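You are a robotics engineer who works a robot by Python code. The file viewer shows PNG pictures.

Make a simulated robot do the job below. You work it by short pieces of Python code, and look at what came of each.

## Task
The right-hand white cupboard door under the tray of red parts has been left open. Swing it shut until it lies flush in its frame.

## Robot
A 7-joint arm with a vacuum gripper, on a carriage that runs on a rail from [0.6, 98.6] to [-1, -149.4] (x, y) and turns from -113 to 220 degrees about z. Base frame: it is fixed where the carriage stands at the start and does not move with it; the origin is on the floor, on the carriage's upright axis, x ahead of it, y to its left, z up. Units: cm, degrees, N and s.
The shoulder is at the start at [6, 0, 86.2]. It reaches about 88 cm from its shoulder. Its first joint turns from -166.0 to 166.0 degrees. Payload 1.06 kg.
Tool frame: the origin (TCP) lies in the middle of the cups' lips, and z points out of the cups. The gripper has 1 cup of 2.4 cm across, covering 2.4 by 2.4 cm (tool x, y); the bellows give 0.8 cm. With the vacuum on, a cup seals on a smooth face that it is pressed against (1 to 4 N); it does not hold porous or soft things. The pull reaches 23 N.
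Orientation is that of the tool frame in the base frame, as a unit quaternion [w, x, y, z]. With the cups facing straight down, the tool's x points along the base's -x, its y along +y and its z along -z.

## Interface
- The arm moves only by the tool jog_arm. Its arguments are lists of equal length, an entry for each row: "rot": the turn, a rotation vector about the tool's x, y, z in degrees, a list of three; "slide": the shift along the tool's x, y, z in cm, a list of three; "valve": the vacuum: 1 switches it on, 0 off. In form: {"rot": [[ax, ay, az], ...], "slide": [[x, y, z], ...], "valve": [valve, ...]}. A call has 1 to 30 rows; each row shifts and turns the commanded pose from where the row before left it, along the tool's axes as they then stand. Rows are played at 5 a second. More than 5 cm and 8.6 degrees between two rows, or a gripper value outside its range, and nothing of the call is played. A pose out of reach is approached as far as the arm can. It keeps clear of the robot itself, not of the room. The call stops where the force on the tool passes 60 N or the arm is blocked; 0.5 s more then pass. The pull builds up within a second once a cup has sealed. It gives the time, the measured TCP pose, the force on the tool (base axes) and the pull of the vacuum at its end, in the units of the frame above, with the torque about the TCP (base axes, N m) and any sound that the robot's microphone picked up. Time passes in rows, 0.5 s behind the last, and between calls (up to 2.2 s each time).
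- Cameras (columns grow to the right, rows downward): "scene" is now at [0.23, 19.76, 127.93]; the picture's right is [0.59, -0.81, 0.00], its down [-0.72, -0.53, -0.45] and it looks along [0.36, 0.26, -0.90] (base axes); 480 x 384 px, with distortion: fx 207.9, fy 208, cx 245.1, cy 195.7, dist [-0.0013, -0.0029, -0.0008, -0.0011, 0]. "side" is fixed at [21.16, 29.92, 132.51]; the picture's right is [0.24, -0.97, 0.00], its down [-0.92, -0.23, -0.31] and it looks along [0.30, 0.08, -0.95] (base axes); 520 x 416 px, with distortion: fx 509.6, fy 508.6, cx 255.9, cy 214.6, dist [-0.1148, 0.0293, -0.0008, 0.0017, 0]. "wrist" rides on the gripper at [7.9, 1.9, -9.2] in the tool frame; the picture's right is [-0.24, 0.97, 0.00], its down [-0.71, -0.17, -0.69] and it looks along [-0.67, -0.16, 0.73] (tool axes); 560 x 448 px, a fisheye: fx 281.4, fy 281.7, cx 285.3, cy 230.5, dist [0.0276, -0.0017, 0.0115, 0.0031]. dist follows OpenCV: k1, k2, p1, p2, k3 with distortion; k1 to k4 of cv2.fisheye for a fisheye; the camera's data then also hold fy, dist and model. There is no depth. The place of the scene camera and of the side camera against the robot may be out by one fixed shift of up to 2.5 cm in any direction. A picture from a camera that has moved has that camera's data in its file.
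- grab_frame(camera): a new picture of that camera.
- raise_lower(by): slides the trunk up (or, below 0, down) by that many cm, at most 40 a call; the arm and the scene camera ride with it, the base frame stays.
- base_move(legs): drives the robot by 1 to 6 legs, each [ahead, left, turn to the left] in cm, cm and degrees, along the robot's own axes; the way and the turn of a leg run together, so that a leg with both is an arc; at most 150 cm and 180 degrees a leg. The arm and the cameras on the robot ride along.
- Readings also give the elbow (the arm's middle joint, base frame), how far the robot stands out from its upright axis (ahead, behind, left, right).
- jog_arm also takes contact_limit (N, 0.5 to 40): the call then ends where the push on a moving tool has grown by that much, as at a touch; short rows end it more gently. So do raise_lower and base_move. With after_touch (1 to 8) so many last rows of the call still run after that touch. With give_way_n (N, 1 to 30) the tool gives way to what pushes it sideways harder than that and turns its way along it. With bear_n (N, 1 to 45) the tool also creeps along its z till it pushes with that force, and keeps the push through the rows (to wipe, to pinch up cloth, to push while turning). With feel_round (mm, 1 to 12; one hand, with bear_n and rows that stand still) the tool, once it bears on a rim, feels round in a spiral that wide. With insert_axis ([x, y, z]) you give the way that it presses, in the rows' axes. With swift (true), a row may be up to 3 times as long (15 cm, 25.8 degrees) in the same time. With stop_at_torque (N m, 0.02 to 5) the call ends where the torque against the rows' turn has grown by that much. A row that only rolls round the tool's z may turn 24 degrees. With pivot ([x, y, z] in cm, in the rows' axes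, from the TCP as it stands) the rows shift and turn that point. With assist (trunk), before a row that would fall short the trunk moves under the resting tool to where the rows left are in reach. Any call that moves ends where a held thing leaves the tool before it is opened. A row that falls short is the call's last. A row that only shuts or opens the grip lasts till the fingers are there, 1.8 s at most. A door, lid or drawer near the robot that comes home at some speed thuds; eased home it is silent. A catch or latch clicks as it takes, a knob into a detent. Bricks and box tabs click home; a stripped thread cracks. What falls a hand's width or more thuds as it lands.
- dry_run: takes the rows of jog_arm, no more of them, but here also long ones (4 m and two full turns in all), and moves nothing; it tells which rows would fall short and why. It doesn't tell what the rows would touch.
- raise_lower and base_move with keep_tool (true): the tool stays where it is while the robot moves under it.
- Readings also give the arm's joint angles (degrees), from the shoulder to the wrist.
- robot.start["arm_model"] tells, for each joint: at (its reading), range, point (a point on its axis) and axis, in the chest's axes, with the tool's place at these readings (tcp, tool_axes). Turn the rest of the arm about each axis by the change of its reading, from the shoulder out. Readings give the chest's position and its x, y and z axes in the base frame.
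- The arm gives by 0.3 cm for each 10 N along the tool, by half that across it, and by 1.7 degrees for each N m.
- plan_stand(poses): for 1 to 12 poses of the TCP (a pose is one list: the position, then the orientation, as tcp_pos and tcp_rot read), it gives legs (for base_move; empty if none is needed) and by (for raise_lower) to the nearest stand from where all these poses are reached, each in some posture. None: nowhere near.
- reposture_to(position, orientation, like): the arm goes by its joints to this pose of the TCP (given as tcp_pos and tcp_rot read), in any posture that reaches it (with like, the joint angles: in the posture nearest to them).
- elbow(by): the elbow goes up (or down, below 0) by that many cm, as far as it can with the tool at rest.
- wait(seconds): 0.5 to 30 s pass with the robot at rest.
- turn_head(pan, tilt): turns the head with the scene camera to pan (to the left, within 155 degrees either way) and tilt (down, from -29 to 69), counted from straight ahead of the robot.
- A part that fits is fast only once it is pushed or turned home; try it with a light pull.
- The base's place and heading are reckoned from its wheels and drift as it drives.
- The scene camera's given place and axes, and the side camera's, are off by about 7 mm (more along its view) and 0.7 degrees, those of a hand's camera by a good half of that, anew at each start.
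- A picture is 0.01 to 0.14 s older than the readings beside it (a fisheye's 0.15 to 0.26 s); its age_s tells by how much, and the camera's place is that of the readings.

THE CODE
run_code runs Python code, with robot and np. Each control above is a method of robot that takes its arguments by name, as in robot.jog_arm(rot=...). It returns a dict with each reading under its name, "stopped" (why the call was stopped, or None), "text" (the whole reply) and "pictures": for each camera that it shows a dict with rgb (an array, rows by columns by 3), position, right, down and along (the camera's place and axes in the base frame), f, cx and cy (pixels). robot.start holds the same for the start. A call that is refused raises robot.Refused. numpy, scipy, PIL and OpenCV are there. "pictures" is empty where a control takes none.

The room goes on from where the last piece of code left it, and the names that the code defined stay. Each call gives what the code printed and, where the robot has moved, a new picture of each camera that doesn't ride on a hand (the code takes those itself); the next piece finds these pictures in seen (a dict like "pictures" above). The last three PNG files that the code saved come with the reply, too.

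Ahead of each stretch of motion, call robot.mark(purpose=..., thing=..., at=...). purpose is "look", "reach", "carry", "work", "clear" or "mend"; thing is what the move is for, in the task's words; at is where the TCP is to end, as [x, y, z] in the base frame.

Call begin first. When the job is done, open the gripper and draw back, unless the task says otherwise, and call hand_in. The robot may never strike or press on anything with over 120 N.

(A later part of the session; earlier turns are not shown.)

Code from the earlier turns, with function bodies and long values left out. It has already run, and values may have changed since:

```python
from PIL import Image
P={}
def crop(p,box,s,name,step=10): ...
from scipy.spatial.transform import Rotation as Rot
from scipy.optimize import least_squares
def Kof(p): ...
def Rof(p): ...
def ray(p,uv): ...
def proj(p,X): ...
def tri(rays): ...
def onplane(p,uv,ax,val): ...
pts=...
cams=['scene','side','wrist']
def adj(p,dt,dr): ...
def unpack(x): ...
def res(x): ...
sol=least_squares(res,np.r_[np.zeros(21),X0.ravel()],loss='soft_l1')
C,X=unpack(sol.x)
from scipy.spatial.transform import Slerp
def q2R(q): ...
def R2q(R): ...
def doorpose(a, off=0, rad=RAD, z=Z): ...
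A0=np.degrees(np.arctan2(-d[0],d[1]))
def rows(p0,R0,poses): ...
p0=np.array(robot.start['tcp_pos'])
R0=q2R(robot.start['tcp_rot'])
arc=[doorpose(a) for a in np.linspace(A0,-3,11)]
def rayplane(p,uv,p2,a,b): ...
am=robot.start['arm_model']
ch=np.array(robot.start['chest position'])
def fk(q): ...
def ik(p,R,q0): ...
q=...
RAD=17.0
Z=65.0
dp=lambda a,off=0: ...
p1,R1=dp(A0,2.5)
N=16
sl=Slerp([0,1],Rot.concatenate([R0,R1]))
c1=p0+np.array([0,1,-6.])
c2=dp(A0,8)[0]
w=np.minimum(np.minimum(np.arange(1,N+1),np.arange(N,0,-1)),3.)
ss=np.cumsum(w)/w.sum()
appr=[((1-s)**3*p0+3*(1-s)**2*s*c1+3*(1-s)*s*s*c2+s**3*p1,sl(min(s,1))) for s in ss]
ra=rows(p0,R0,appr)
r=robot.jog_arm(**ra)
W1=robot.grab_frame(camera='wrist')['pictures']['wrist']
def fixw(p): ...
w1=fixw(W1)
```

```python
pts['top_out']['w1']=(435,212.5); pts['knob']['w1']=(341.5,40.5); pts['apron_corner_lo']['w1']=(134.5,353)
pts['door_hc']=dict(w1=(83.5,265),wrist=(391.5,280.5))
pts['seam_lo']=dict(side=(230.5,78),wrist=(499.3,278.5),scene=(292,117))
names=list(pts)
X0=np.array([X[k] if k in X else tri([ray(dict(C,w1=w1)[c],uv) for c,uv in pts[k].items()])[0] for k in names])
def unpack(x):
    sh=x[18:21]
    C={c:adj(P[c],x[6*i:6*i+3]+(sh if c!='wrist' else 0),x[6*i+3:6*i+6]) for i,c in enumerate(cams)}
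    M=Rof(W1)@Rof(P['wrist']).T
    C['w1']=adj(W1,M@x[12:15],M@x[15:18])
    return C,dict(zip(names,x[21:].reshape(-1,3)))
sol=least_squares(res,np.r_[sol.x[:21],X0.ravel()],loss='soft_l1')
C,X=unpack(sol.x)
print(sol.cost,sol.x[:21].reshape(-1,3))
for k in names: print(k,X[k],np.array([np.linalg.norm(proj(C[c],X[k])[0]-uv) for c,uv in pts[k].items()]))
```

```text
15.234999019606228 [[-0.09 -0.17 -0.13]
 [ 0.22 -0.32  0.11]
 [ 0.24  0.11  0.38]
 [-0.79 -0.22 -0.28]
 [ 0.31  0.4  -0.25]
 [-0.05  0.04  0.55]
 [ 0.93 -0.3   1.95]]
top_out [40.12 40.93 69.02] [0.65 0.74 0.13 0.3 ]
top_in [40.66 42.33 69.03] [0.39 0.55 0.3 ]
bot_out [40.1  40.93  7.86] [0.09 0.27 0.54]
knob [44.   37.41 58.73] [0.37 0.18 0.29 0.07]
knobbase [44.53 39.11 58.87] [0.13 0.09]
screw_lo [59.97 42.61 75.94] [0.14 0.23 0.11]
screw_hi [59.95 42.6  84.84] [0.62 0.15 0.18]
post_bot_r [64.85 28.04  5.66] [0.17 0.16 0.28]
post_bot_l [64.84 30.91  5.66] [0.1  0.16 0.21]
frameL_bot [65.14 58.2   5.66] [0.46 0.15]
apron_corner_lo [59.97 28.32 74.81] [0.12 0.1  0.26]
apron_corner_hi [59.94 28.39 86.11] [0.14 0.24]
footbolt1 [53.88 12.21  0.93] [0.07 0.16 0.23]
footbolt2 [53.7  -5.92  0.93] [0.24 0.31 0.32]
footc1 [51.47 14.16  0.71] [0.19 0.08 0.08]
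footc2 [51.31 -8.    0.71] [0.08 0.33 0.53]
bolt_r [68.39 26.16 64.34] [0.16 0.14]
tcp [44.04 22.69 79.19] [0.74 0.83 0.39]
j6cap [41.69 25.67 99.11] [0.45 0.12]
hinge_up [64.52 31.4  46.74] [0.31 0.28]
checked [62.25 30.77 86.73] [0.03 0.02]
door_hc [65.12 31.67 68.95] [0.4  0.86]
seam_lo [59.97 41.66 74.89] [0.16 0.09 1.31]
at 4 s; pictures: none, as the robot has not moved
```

```python
H=np.array([64.8,31.55]); RAD=17.4
dp=lambda a,off=0: doorpose(a,off,RAD,Z)
A1=69.0
pa,Ra=dp(A1)
path=[(p1+(pa-p1)*s,R1) for s in [0.2,0.45,0.7,0.88,1.0]]
w=np.array([1.3,1.8,2.4]+[3.2]*15+[2.8,2.4,2.0,1.5,1.0]); aa=A1-(A1-7)*np.cumsum(w)/w.sum()
path+=[dp(a) for a in aa]
rb=rows(p1,R1,path); print(len(path),np.linalg.norm(rb['slide'],axis=1))
robot.mark(purpose='work',thing='right-hand white cupboard door',at=[float(v) for v in dp(0)[0]])
r=robot.jog_arm(**rb); print(r['text']); p2,R2=path[-1]; print(p2)
W2=robot.grab_frame(camera='wrist')['pictures']['wrist']
Image.fromarray(W2['rgb']).resize((1120,896),Image.LANCZOS).save('wrist.png')
```

```text
28 [0.6  0.75 0.75 0.54 0.36 0.39 0.54 0.71 0.95 0.95 0.95 0.95 0.95 0.95
 0.95 0.95 0.95 0.95 0.95 0.95 0.95 0.95 0.95 0.83 0.71 0.6  0.45 0.3 ]
t: 9.7
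tcp_pos: [62.59, 48.64, 65.03]
tcp_rot: [0.707, -0.045, 0.704, 0.045]
force: [-0.3, 0.6, -0.1]
ft_torque: [-0.06, 0.0, -0.03]
pull: 0.1
joint angles: [-34.5, 84.7, 32.8, 58.6, 26.7, -72.2, -45.5]
elbow: [32.45, 20.68, 86.27]
joints allow a turn about the tool's z of: [250.0, -140.0]
trunk travel left (down, up): [-26.9, 32.1]
robot x, y, heading: [0.07, -0.19, -0.0]
stands out: [62.8, 22.3, 119.7, 170.5]
chest position: [0.06, -0.05, 86.18]
chest axes: [[1.0, 0.0, 0.0], [0.0, 1.0, 0.0], [0.0, 0.0, 1.0]]
head pan, tilt: [36.4, 63.5]
[62.68 48.82 65.  ]
at 10 s; pictures: scene, side, wrist.png
```

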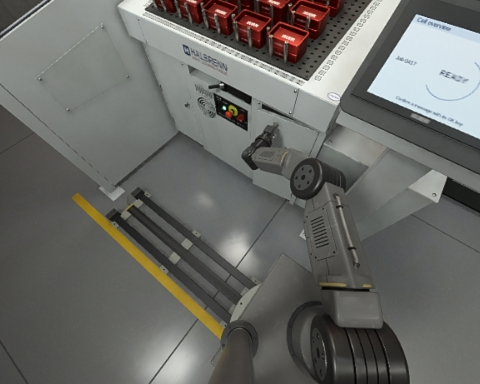

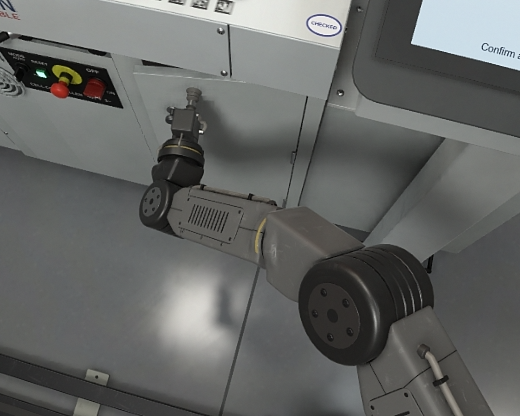

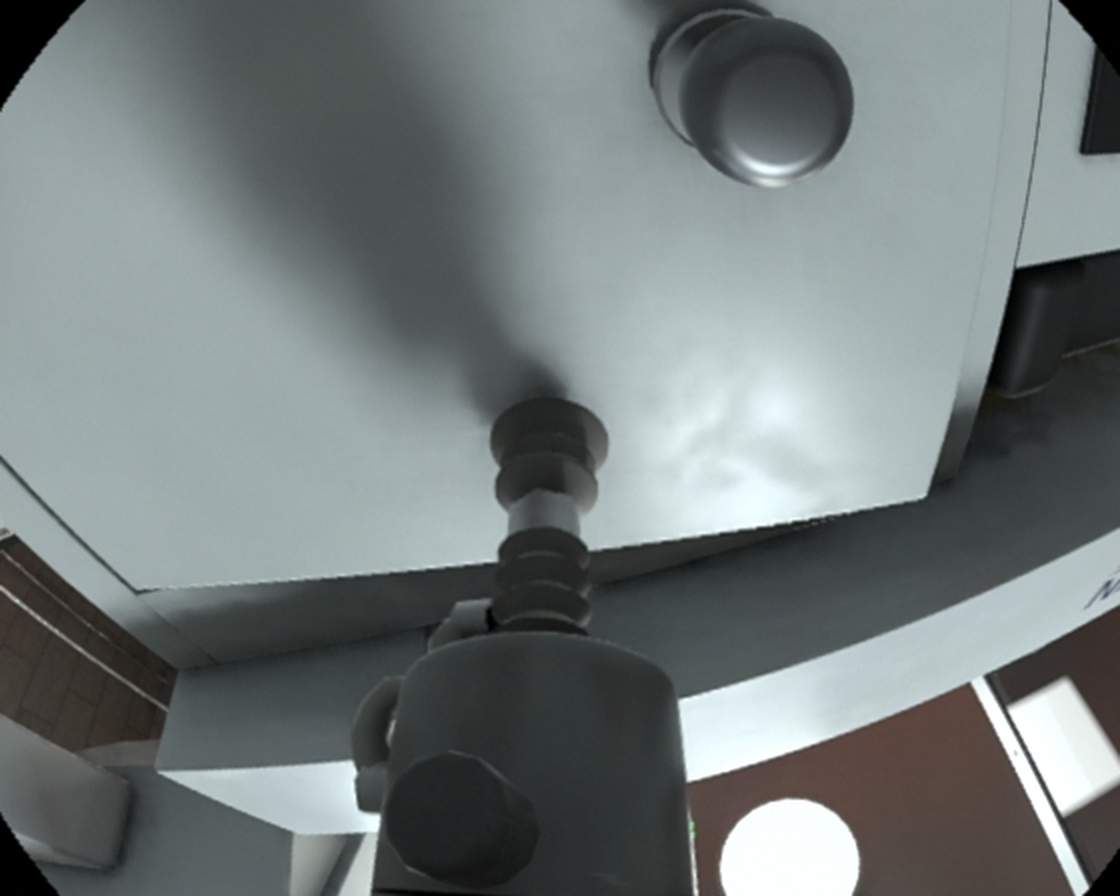

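```python
path=[dp(a) for a in np.linspace(7,-0.7,11)[1:]]
pe,Re=path[-1]
path+=[(pe+Re.apply([0,0,0.15*i]),Re) for i in range(1,10)]
rc=rows(p2,R2,path)
robot.mark(purpose='work',thing='right-hand white cupboard door',at=[float(v) for v in pe+[0.5,0,0]])
r=robot.jog_arm(**rc,contact_limit=8); print(r['text']); print(pe,path[-1][0])
W3=robot.grab_frame(camera='wrist')['pictures']['wrist']
Image.fromarray(W3['rgb']).resize((1120,896),Image.LANCZOS).save('wrist.png')
```

```text
t: 13.9
tcp_pos: [66.23, 48.71, 65.03]
tcp_rot: [0.708, 0.004, 0.706, -0.003]
force: [-5.5, -2.1, 0.7]
ft_torque: [-0.04, 0.03, 0.02]
pull: 0.2
joint angles: [-39.8, 93.8, 34.6, 35.4, 33.1, -67.5, -55.0]
elbow: [29.78, 22.63, 80.96]
joints allow a turn about the tool's z of: [240.0, -120.0]
trunk travel left (down, up): [-26.9, 32.1]
robot x, y, heading: [0.07, -0.19, -0.0]
stands out: [65.3, 22.3, 119.7, 170.5]
chest position: [0.03, -0.06, 86.18]
chest axes: [[1.0, 0.0, 0.0003], [0.0, 1.0, 0.0001], [-0.0003, -0.0001, 1.0]]
head pan, tilt: [36.4, 63.5]
heard: click
[65.01 48.95 65.  ] [66.36 48.93 65.  ]
at 14 s; pictures: scene, side, wrist.png
```

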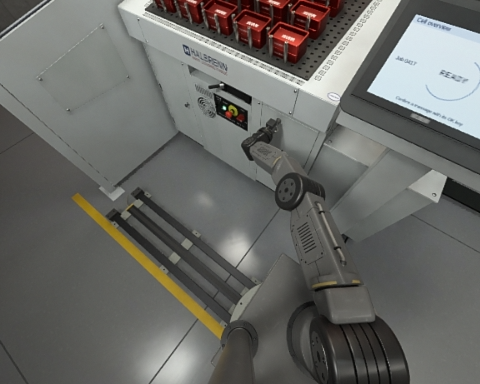

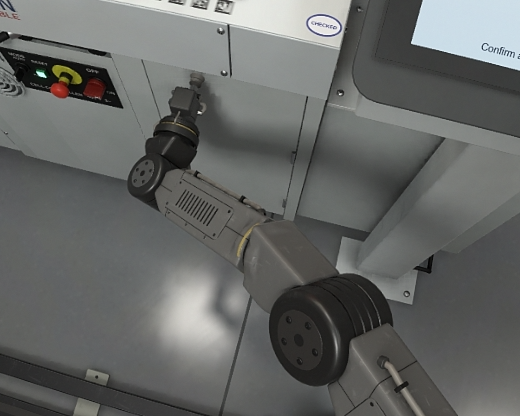

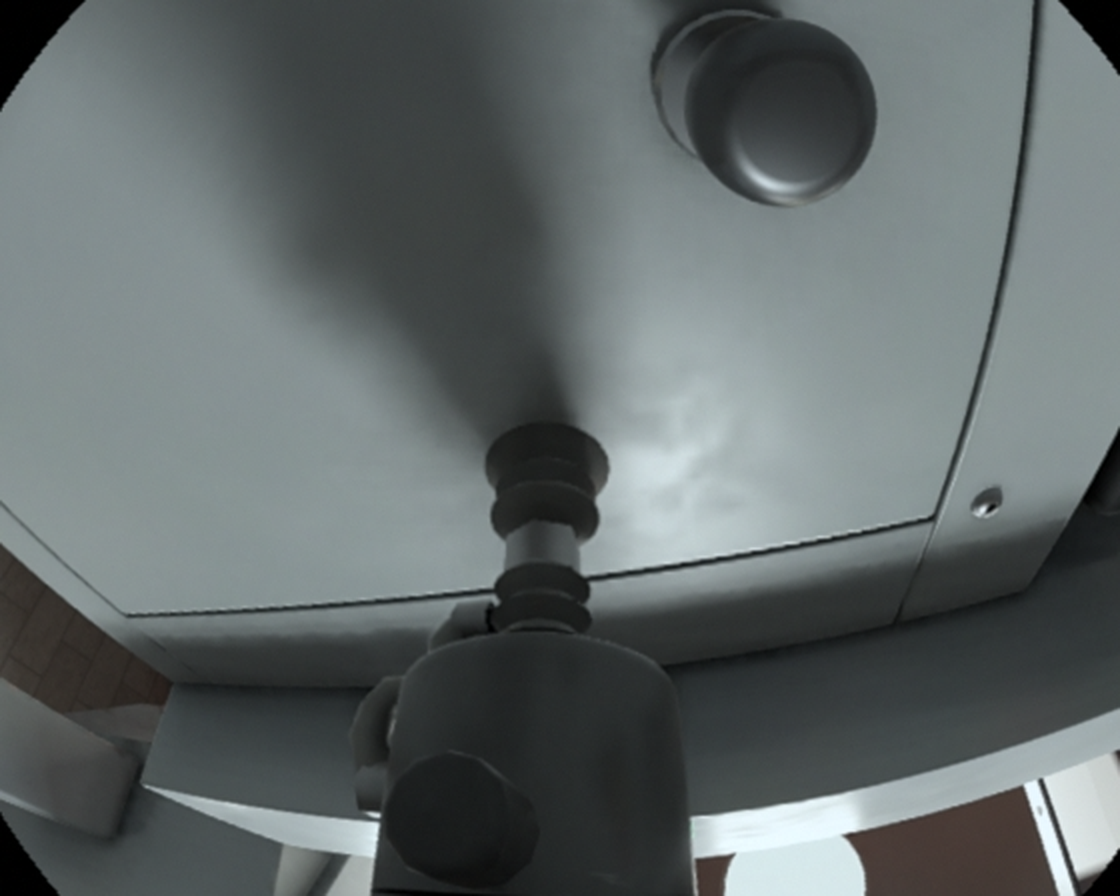

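```python
p3,R3=path[-1]
st=[0.6,1.2,2,2.6,2.8,2.6,2,1.2]
robot.mark(purpose='clear',thing='right-hand white cupboard door',at=[float(v) for v in p3+R3.apply([0,0,-sum(st)])])
r=robot.jog_arm(rot=[[0,0,0]]*len(st),slide=[[0,0,-s] for s in st],valve=[0]*len(st)); print(r['text'])
W4=robot.grab_frame(camera='wrist')['pictures']['wrist']
Image.fromarray(W4['rgb']).resize((1120,896),Image.LANCZOS).save('wrist.png')
S4=robot.grab_frame(camera='side')['pictures']['side']
Image.fromarray(S4['rgb']).resize((1040,832),Image.LANCZOS).save('side.png')
```

```text
t: 15.9
tcp_pos: [51.31, 48.98, 65.08]
tcp_rot: [0.708, 0.004, 0.706, -0.003]
force: [-1.3, 0.3, -0.6]
ft_torque: [-0.04, 0.0, 0.0]
pull: 0.0
joint angles: [-40.1, 81.2, 36.3, 72.1, 36.3, -92.8, -44.5]
elbow: [30.01, 23.33, 88.25]
joints allow a turn about the tool's z of: [250.0, -140.0]
trunk travel left (down, up): [-26.9, 32.1]
robot x, y, heading: [0.07, -0.19, -0.0]
stands out: [51.3, 22.3, 119.7, 170.5]
chest position: [0.06, -0.05, 86.18]
chest axes: [[1.0, 0.0, 0.0], [0.0, 1.0, 0.0], [0.0, 0.0, 1.0]]
head pan, tilt: [36.4, 63.5]
at 16 s; pictures: scene, side, wrist.png, side.png
```

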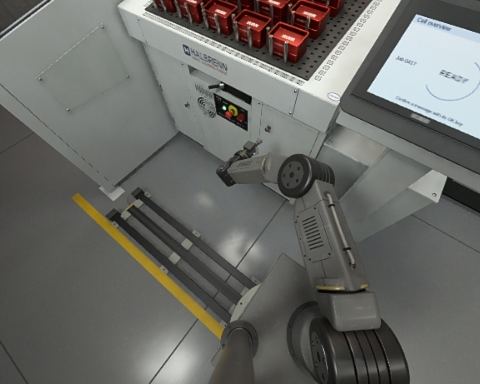

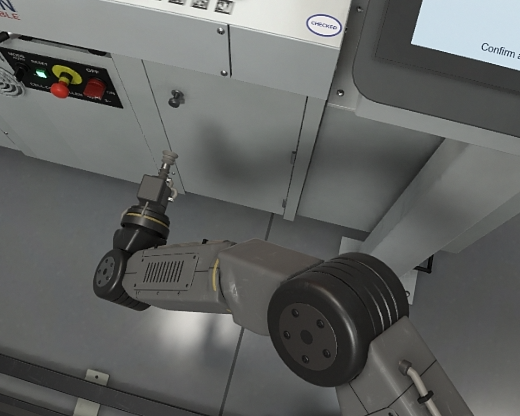

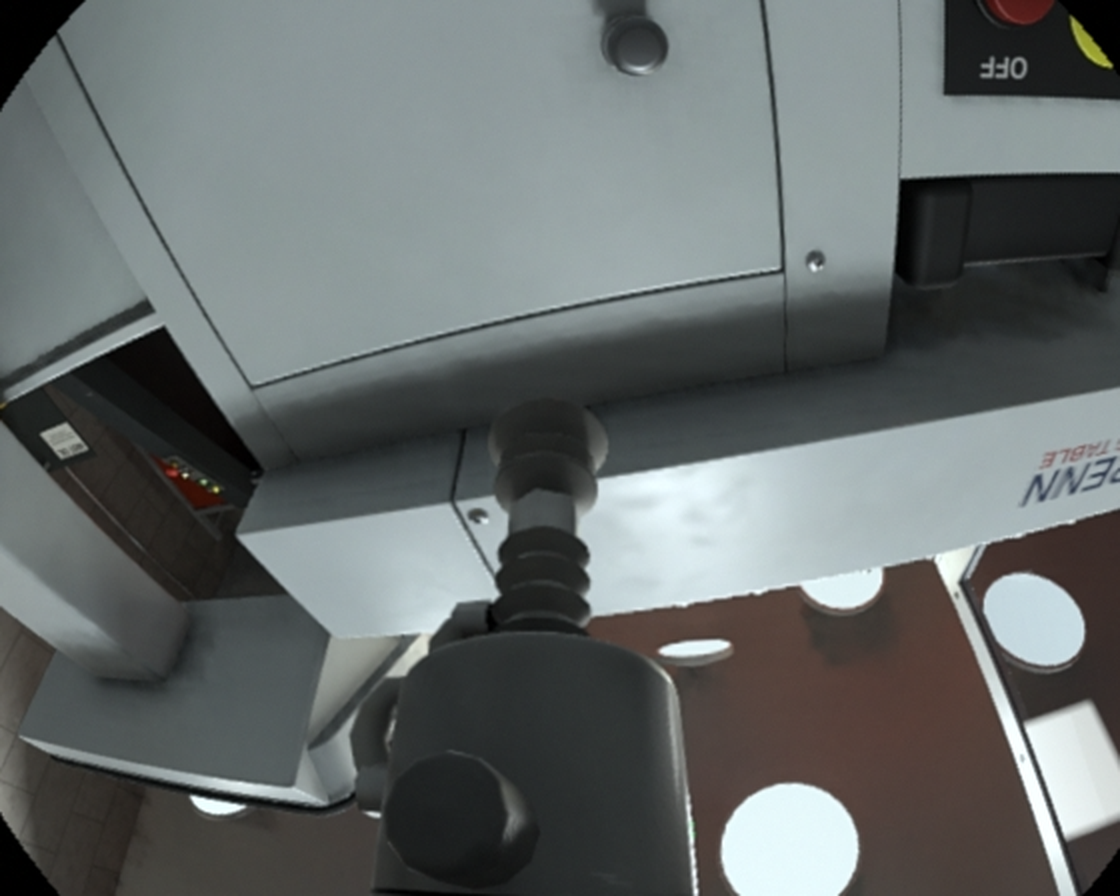

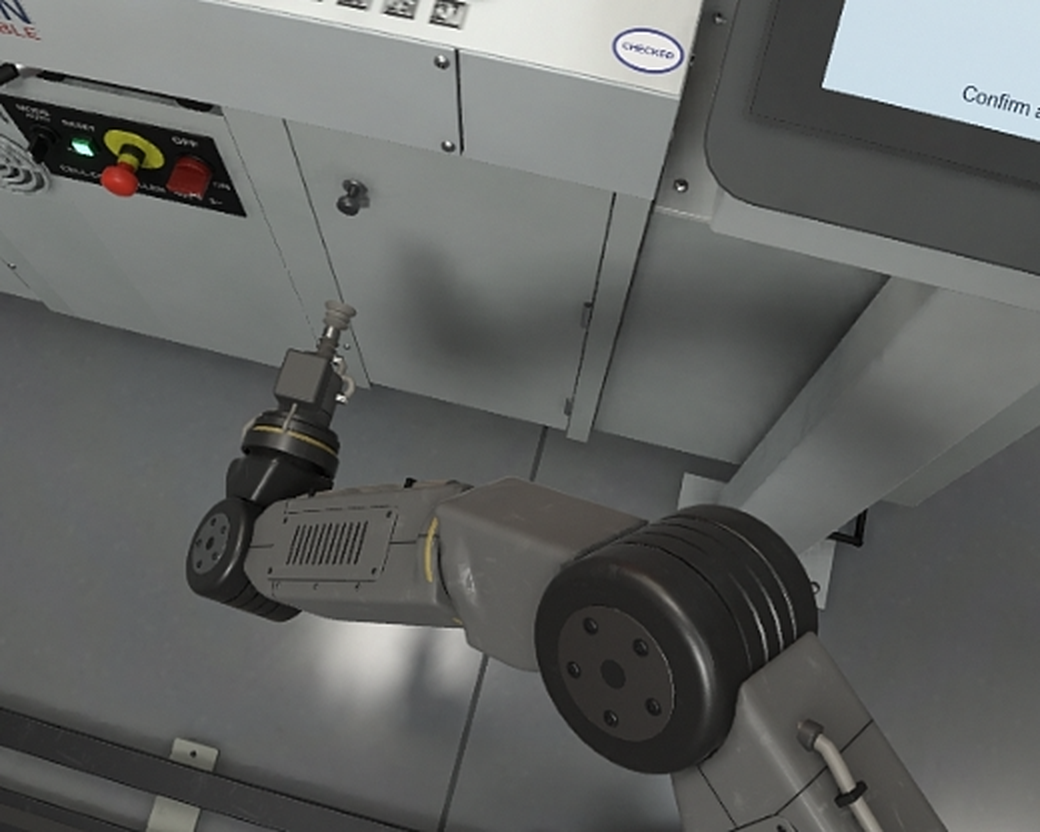

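```python
w3,w4=fixw(W3),fixw(W4)
for k,a,b in [('door free corner',(466,258),(390,134.5)),('door hinge corner',(63.5,306.5),(126.3,192)),('frame top at seam',(449,311),(393.5,185)),('frame screw',(493,251),(407.3,130))]:
    print(k,tri([ray(w3,a),ray(w4,b)]))
```

```text
door free corner (array([65.62, 58.25, 69.47]), [np.float64(0.093344494424208), np.float64(0.09334449442422281)])
door hinge corner (array([65.57, 29.93, 69.56]), [np.float64(0.07315433201647563), np.float64(0.07315433201646078)])
frame top at seam (array([65.62, 58.57, 75.31]), [np.float64(0.10522047490344473), np.float64(0.10522047490343422)])
frame screw (array([65.5 , 59.89, 69.19]), [np.float64(0.06428005481879914), np.float64(0.06428005481881548)])
at 16 s; pictures: none, as the robot has not moved
```

Request:
hand_in()

```text
Handed in.
```

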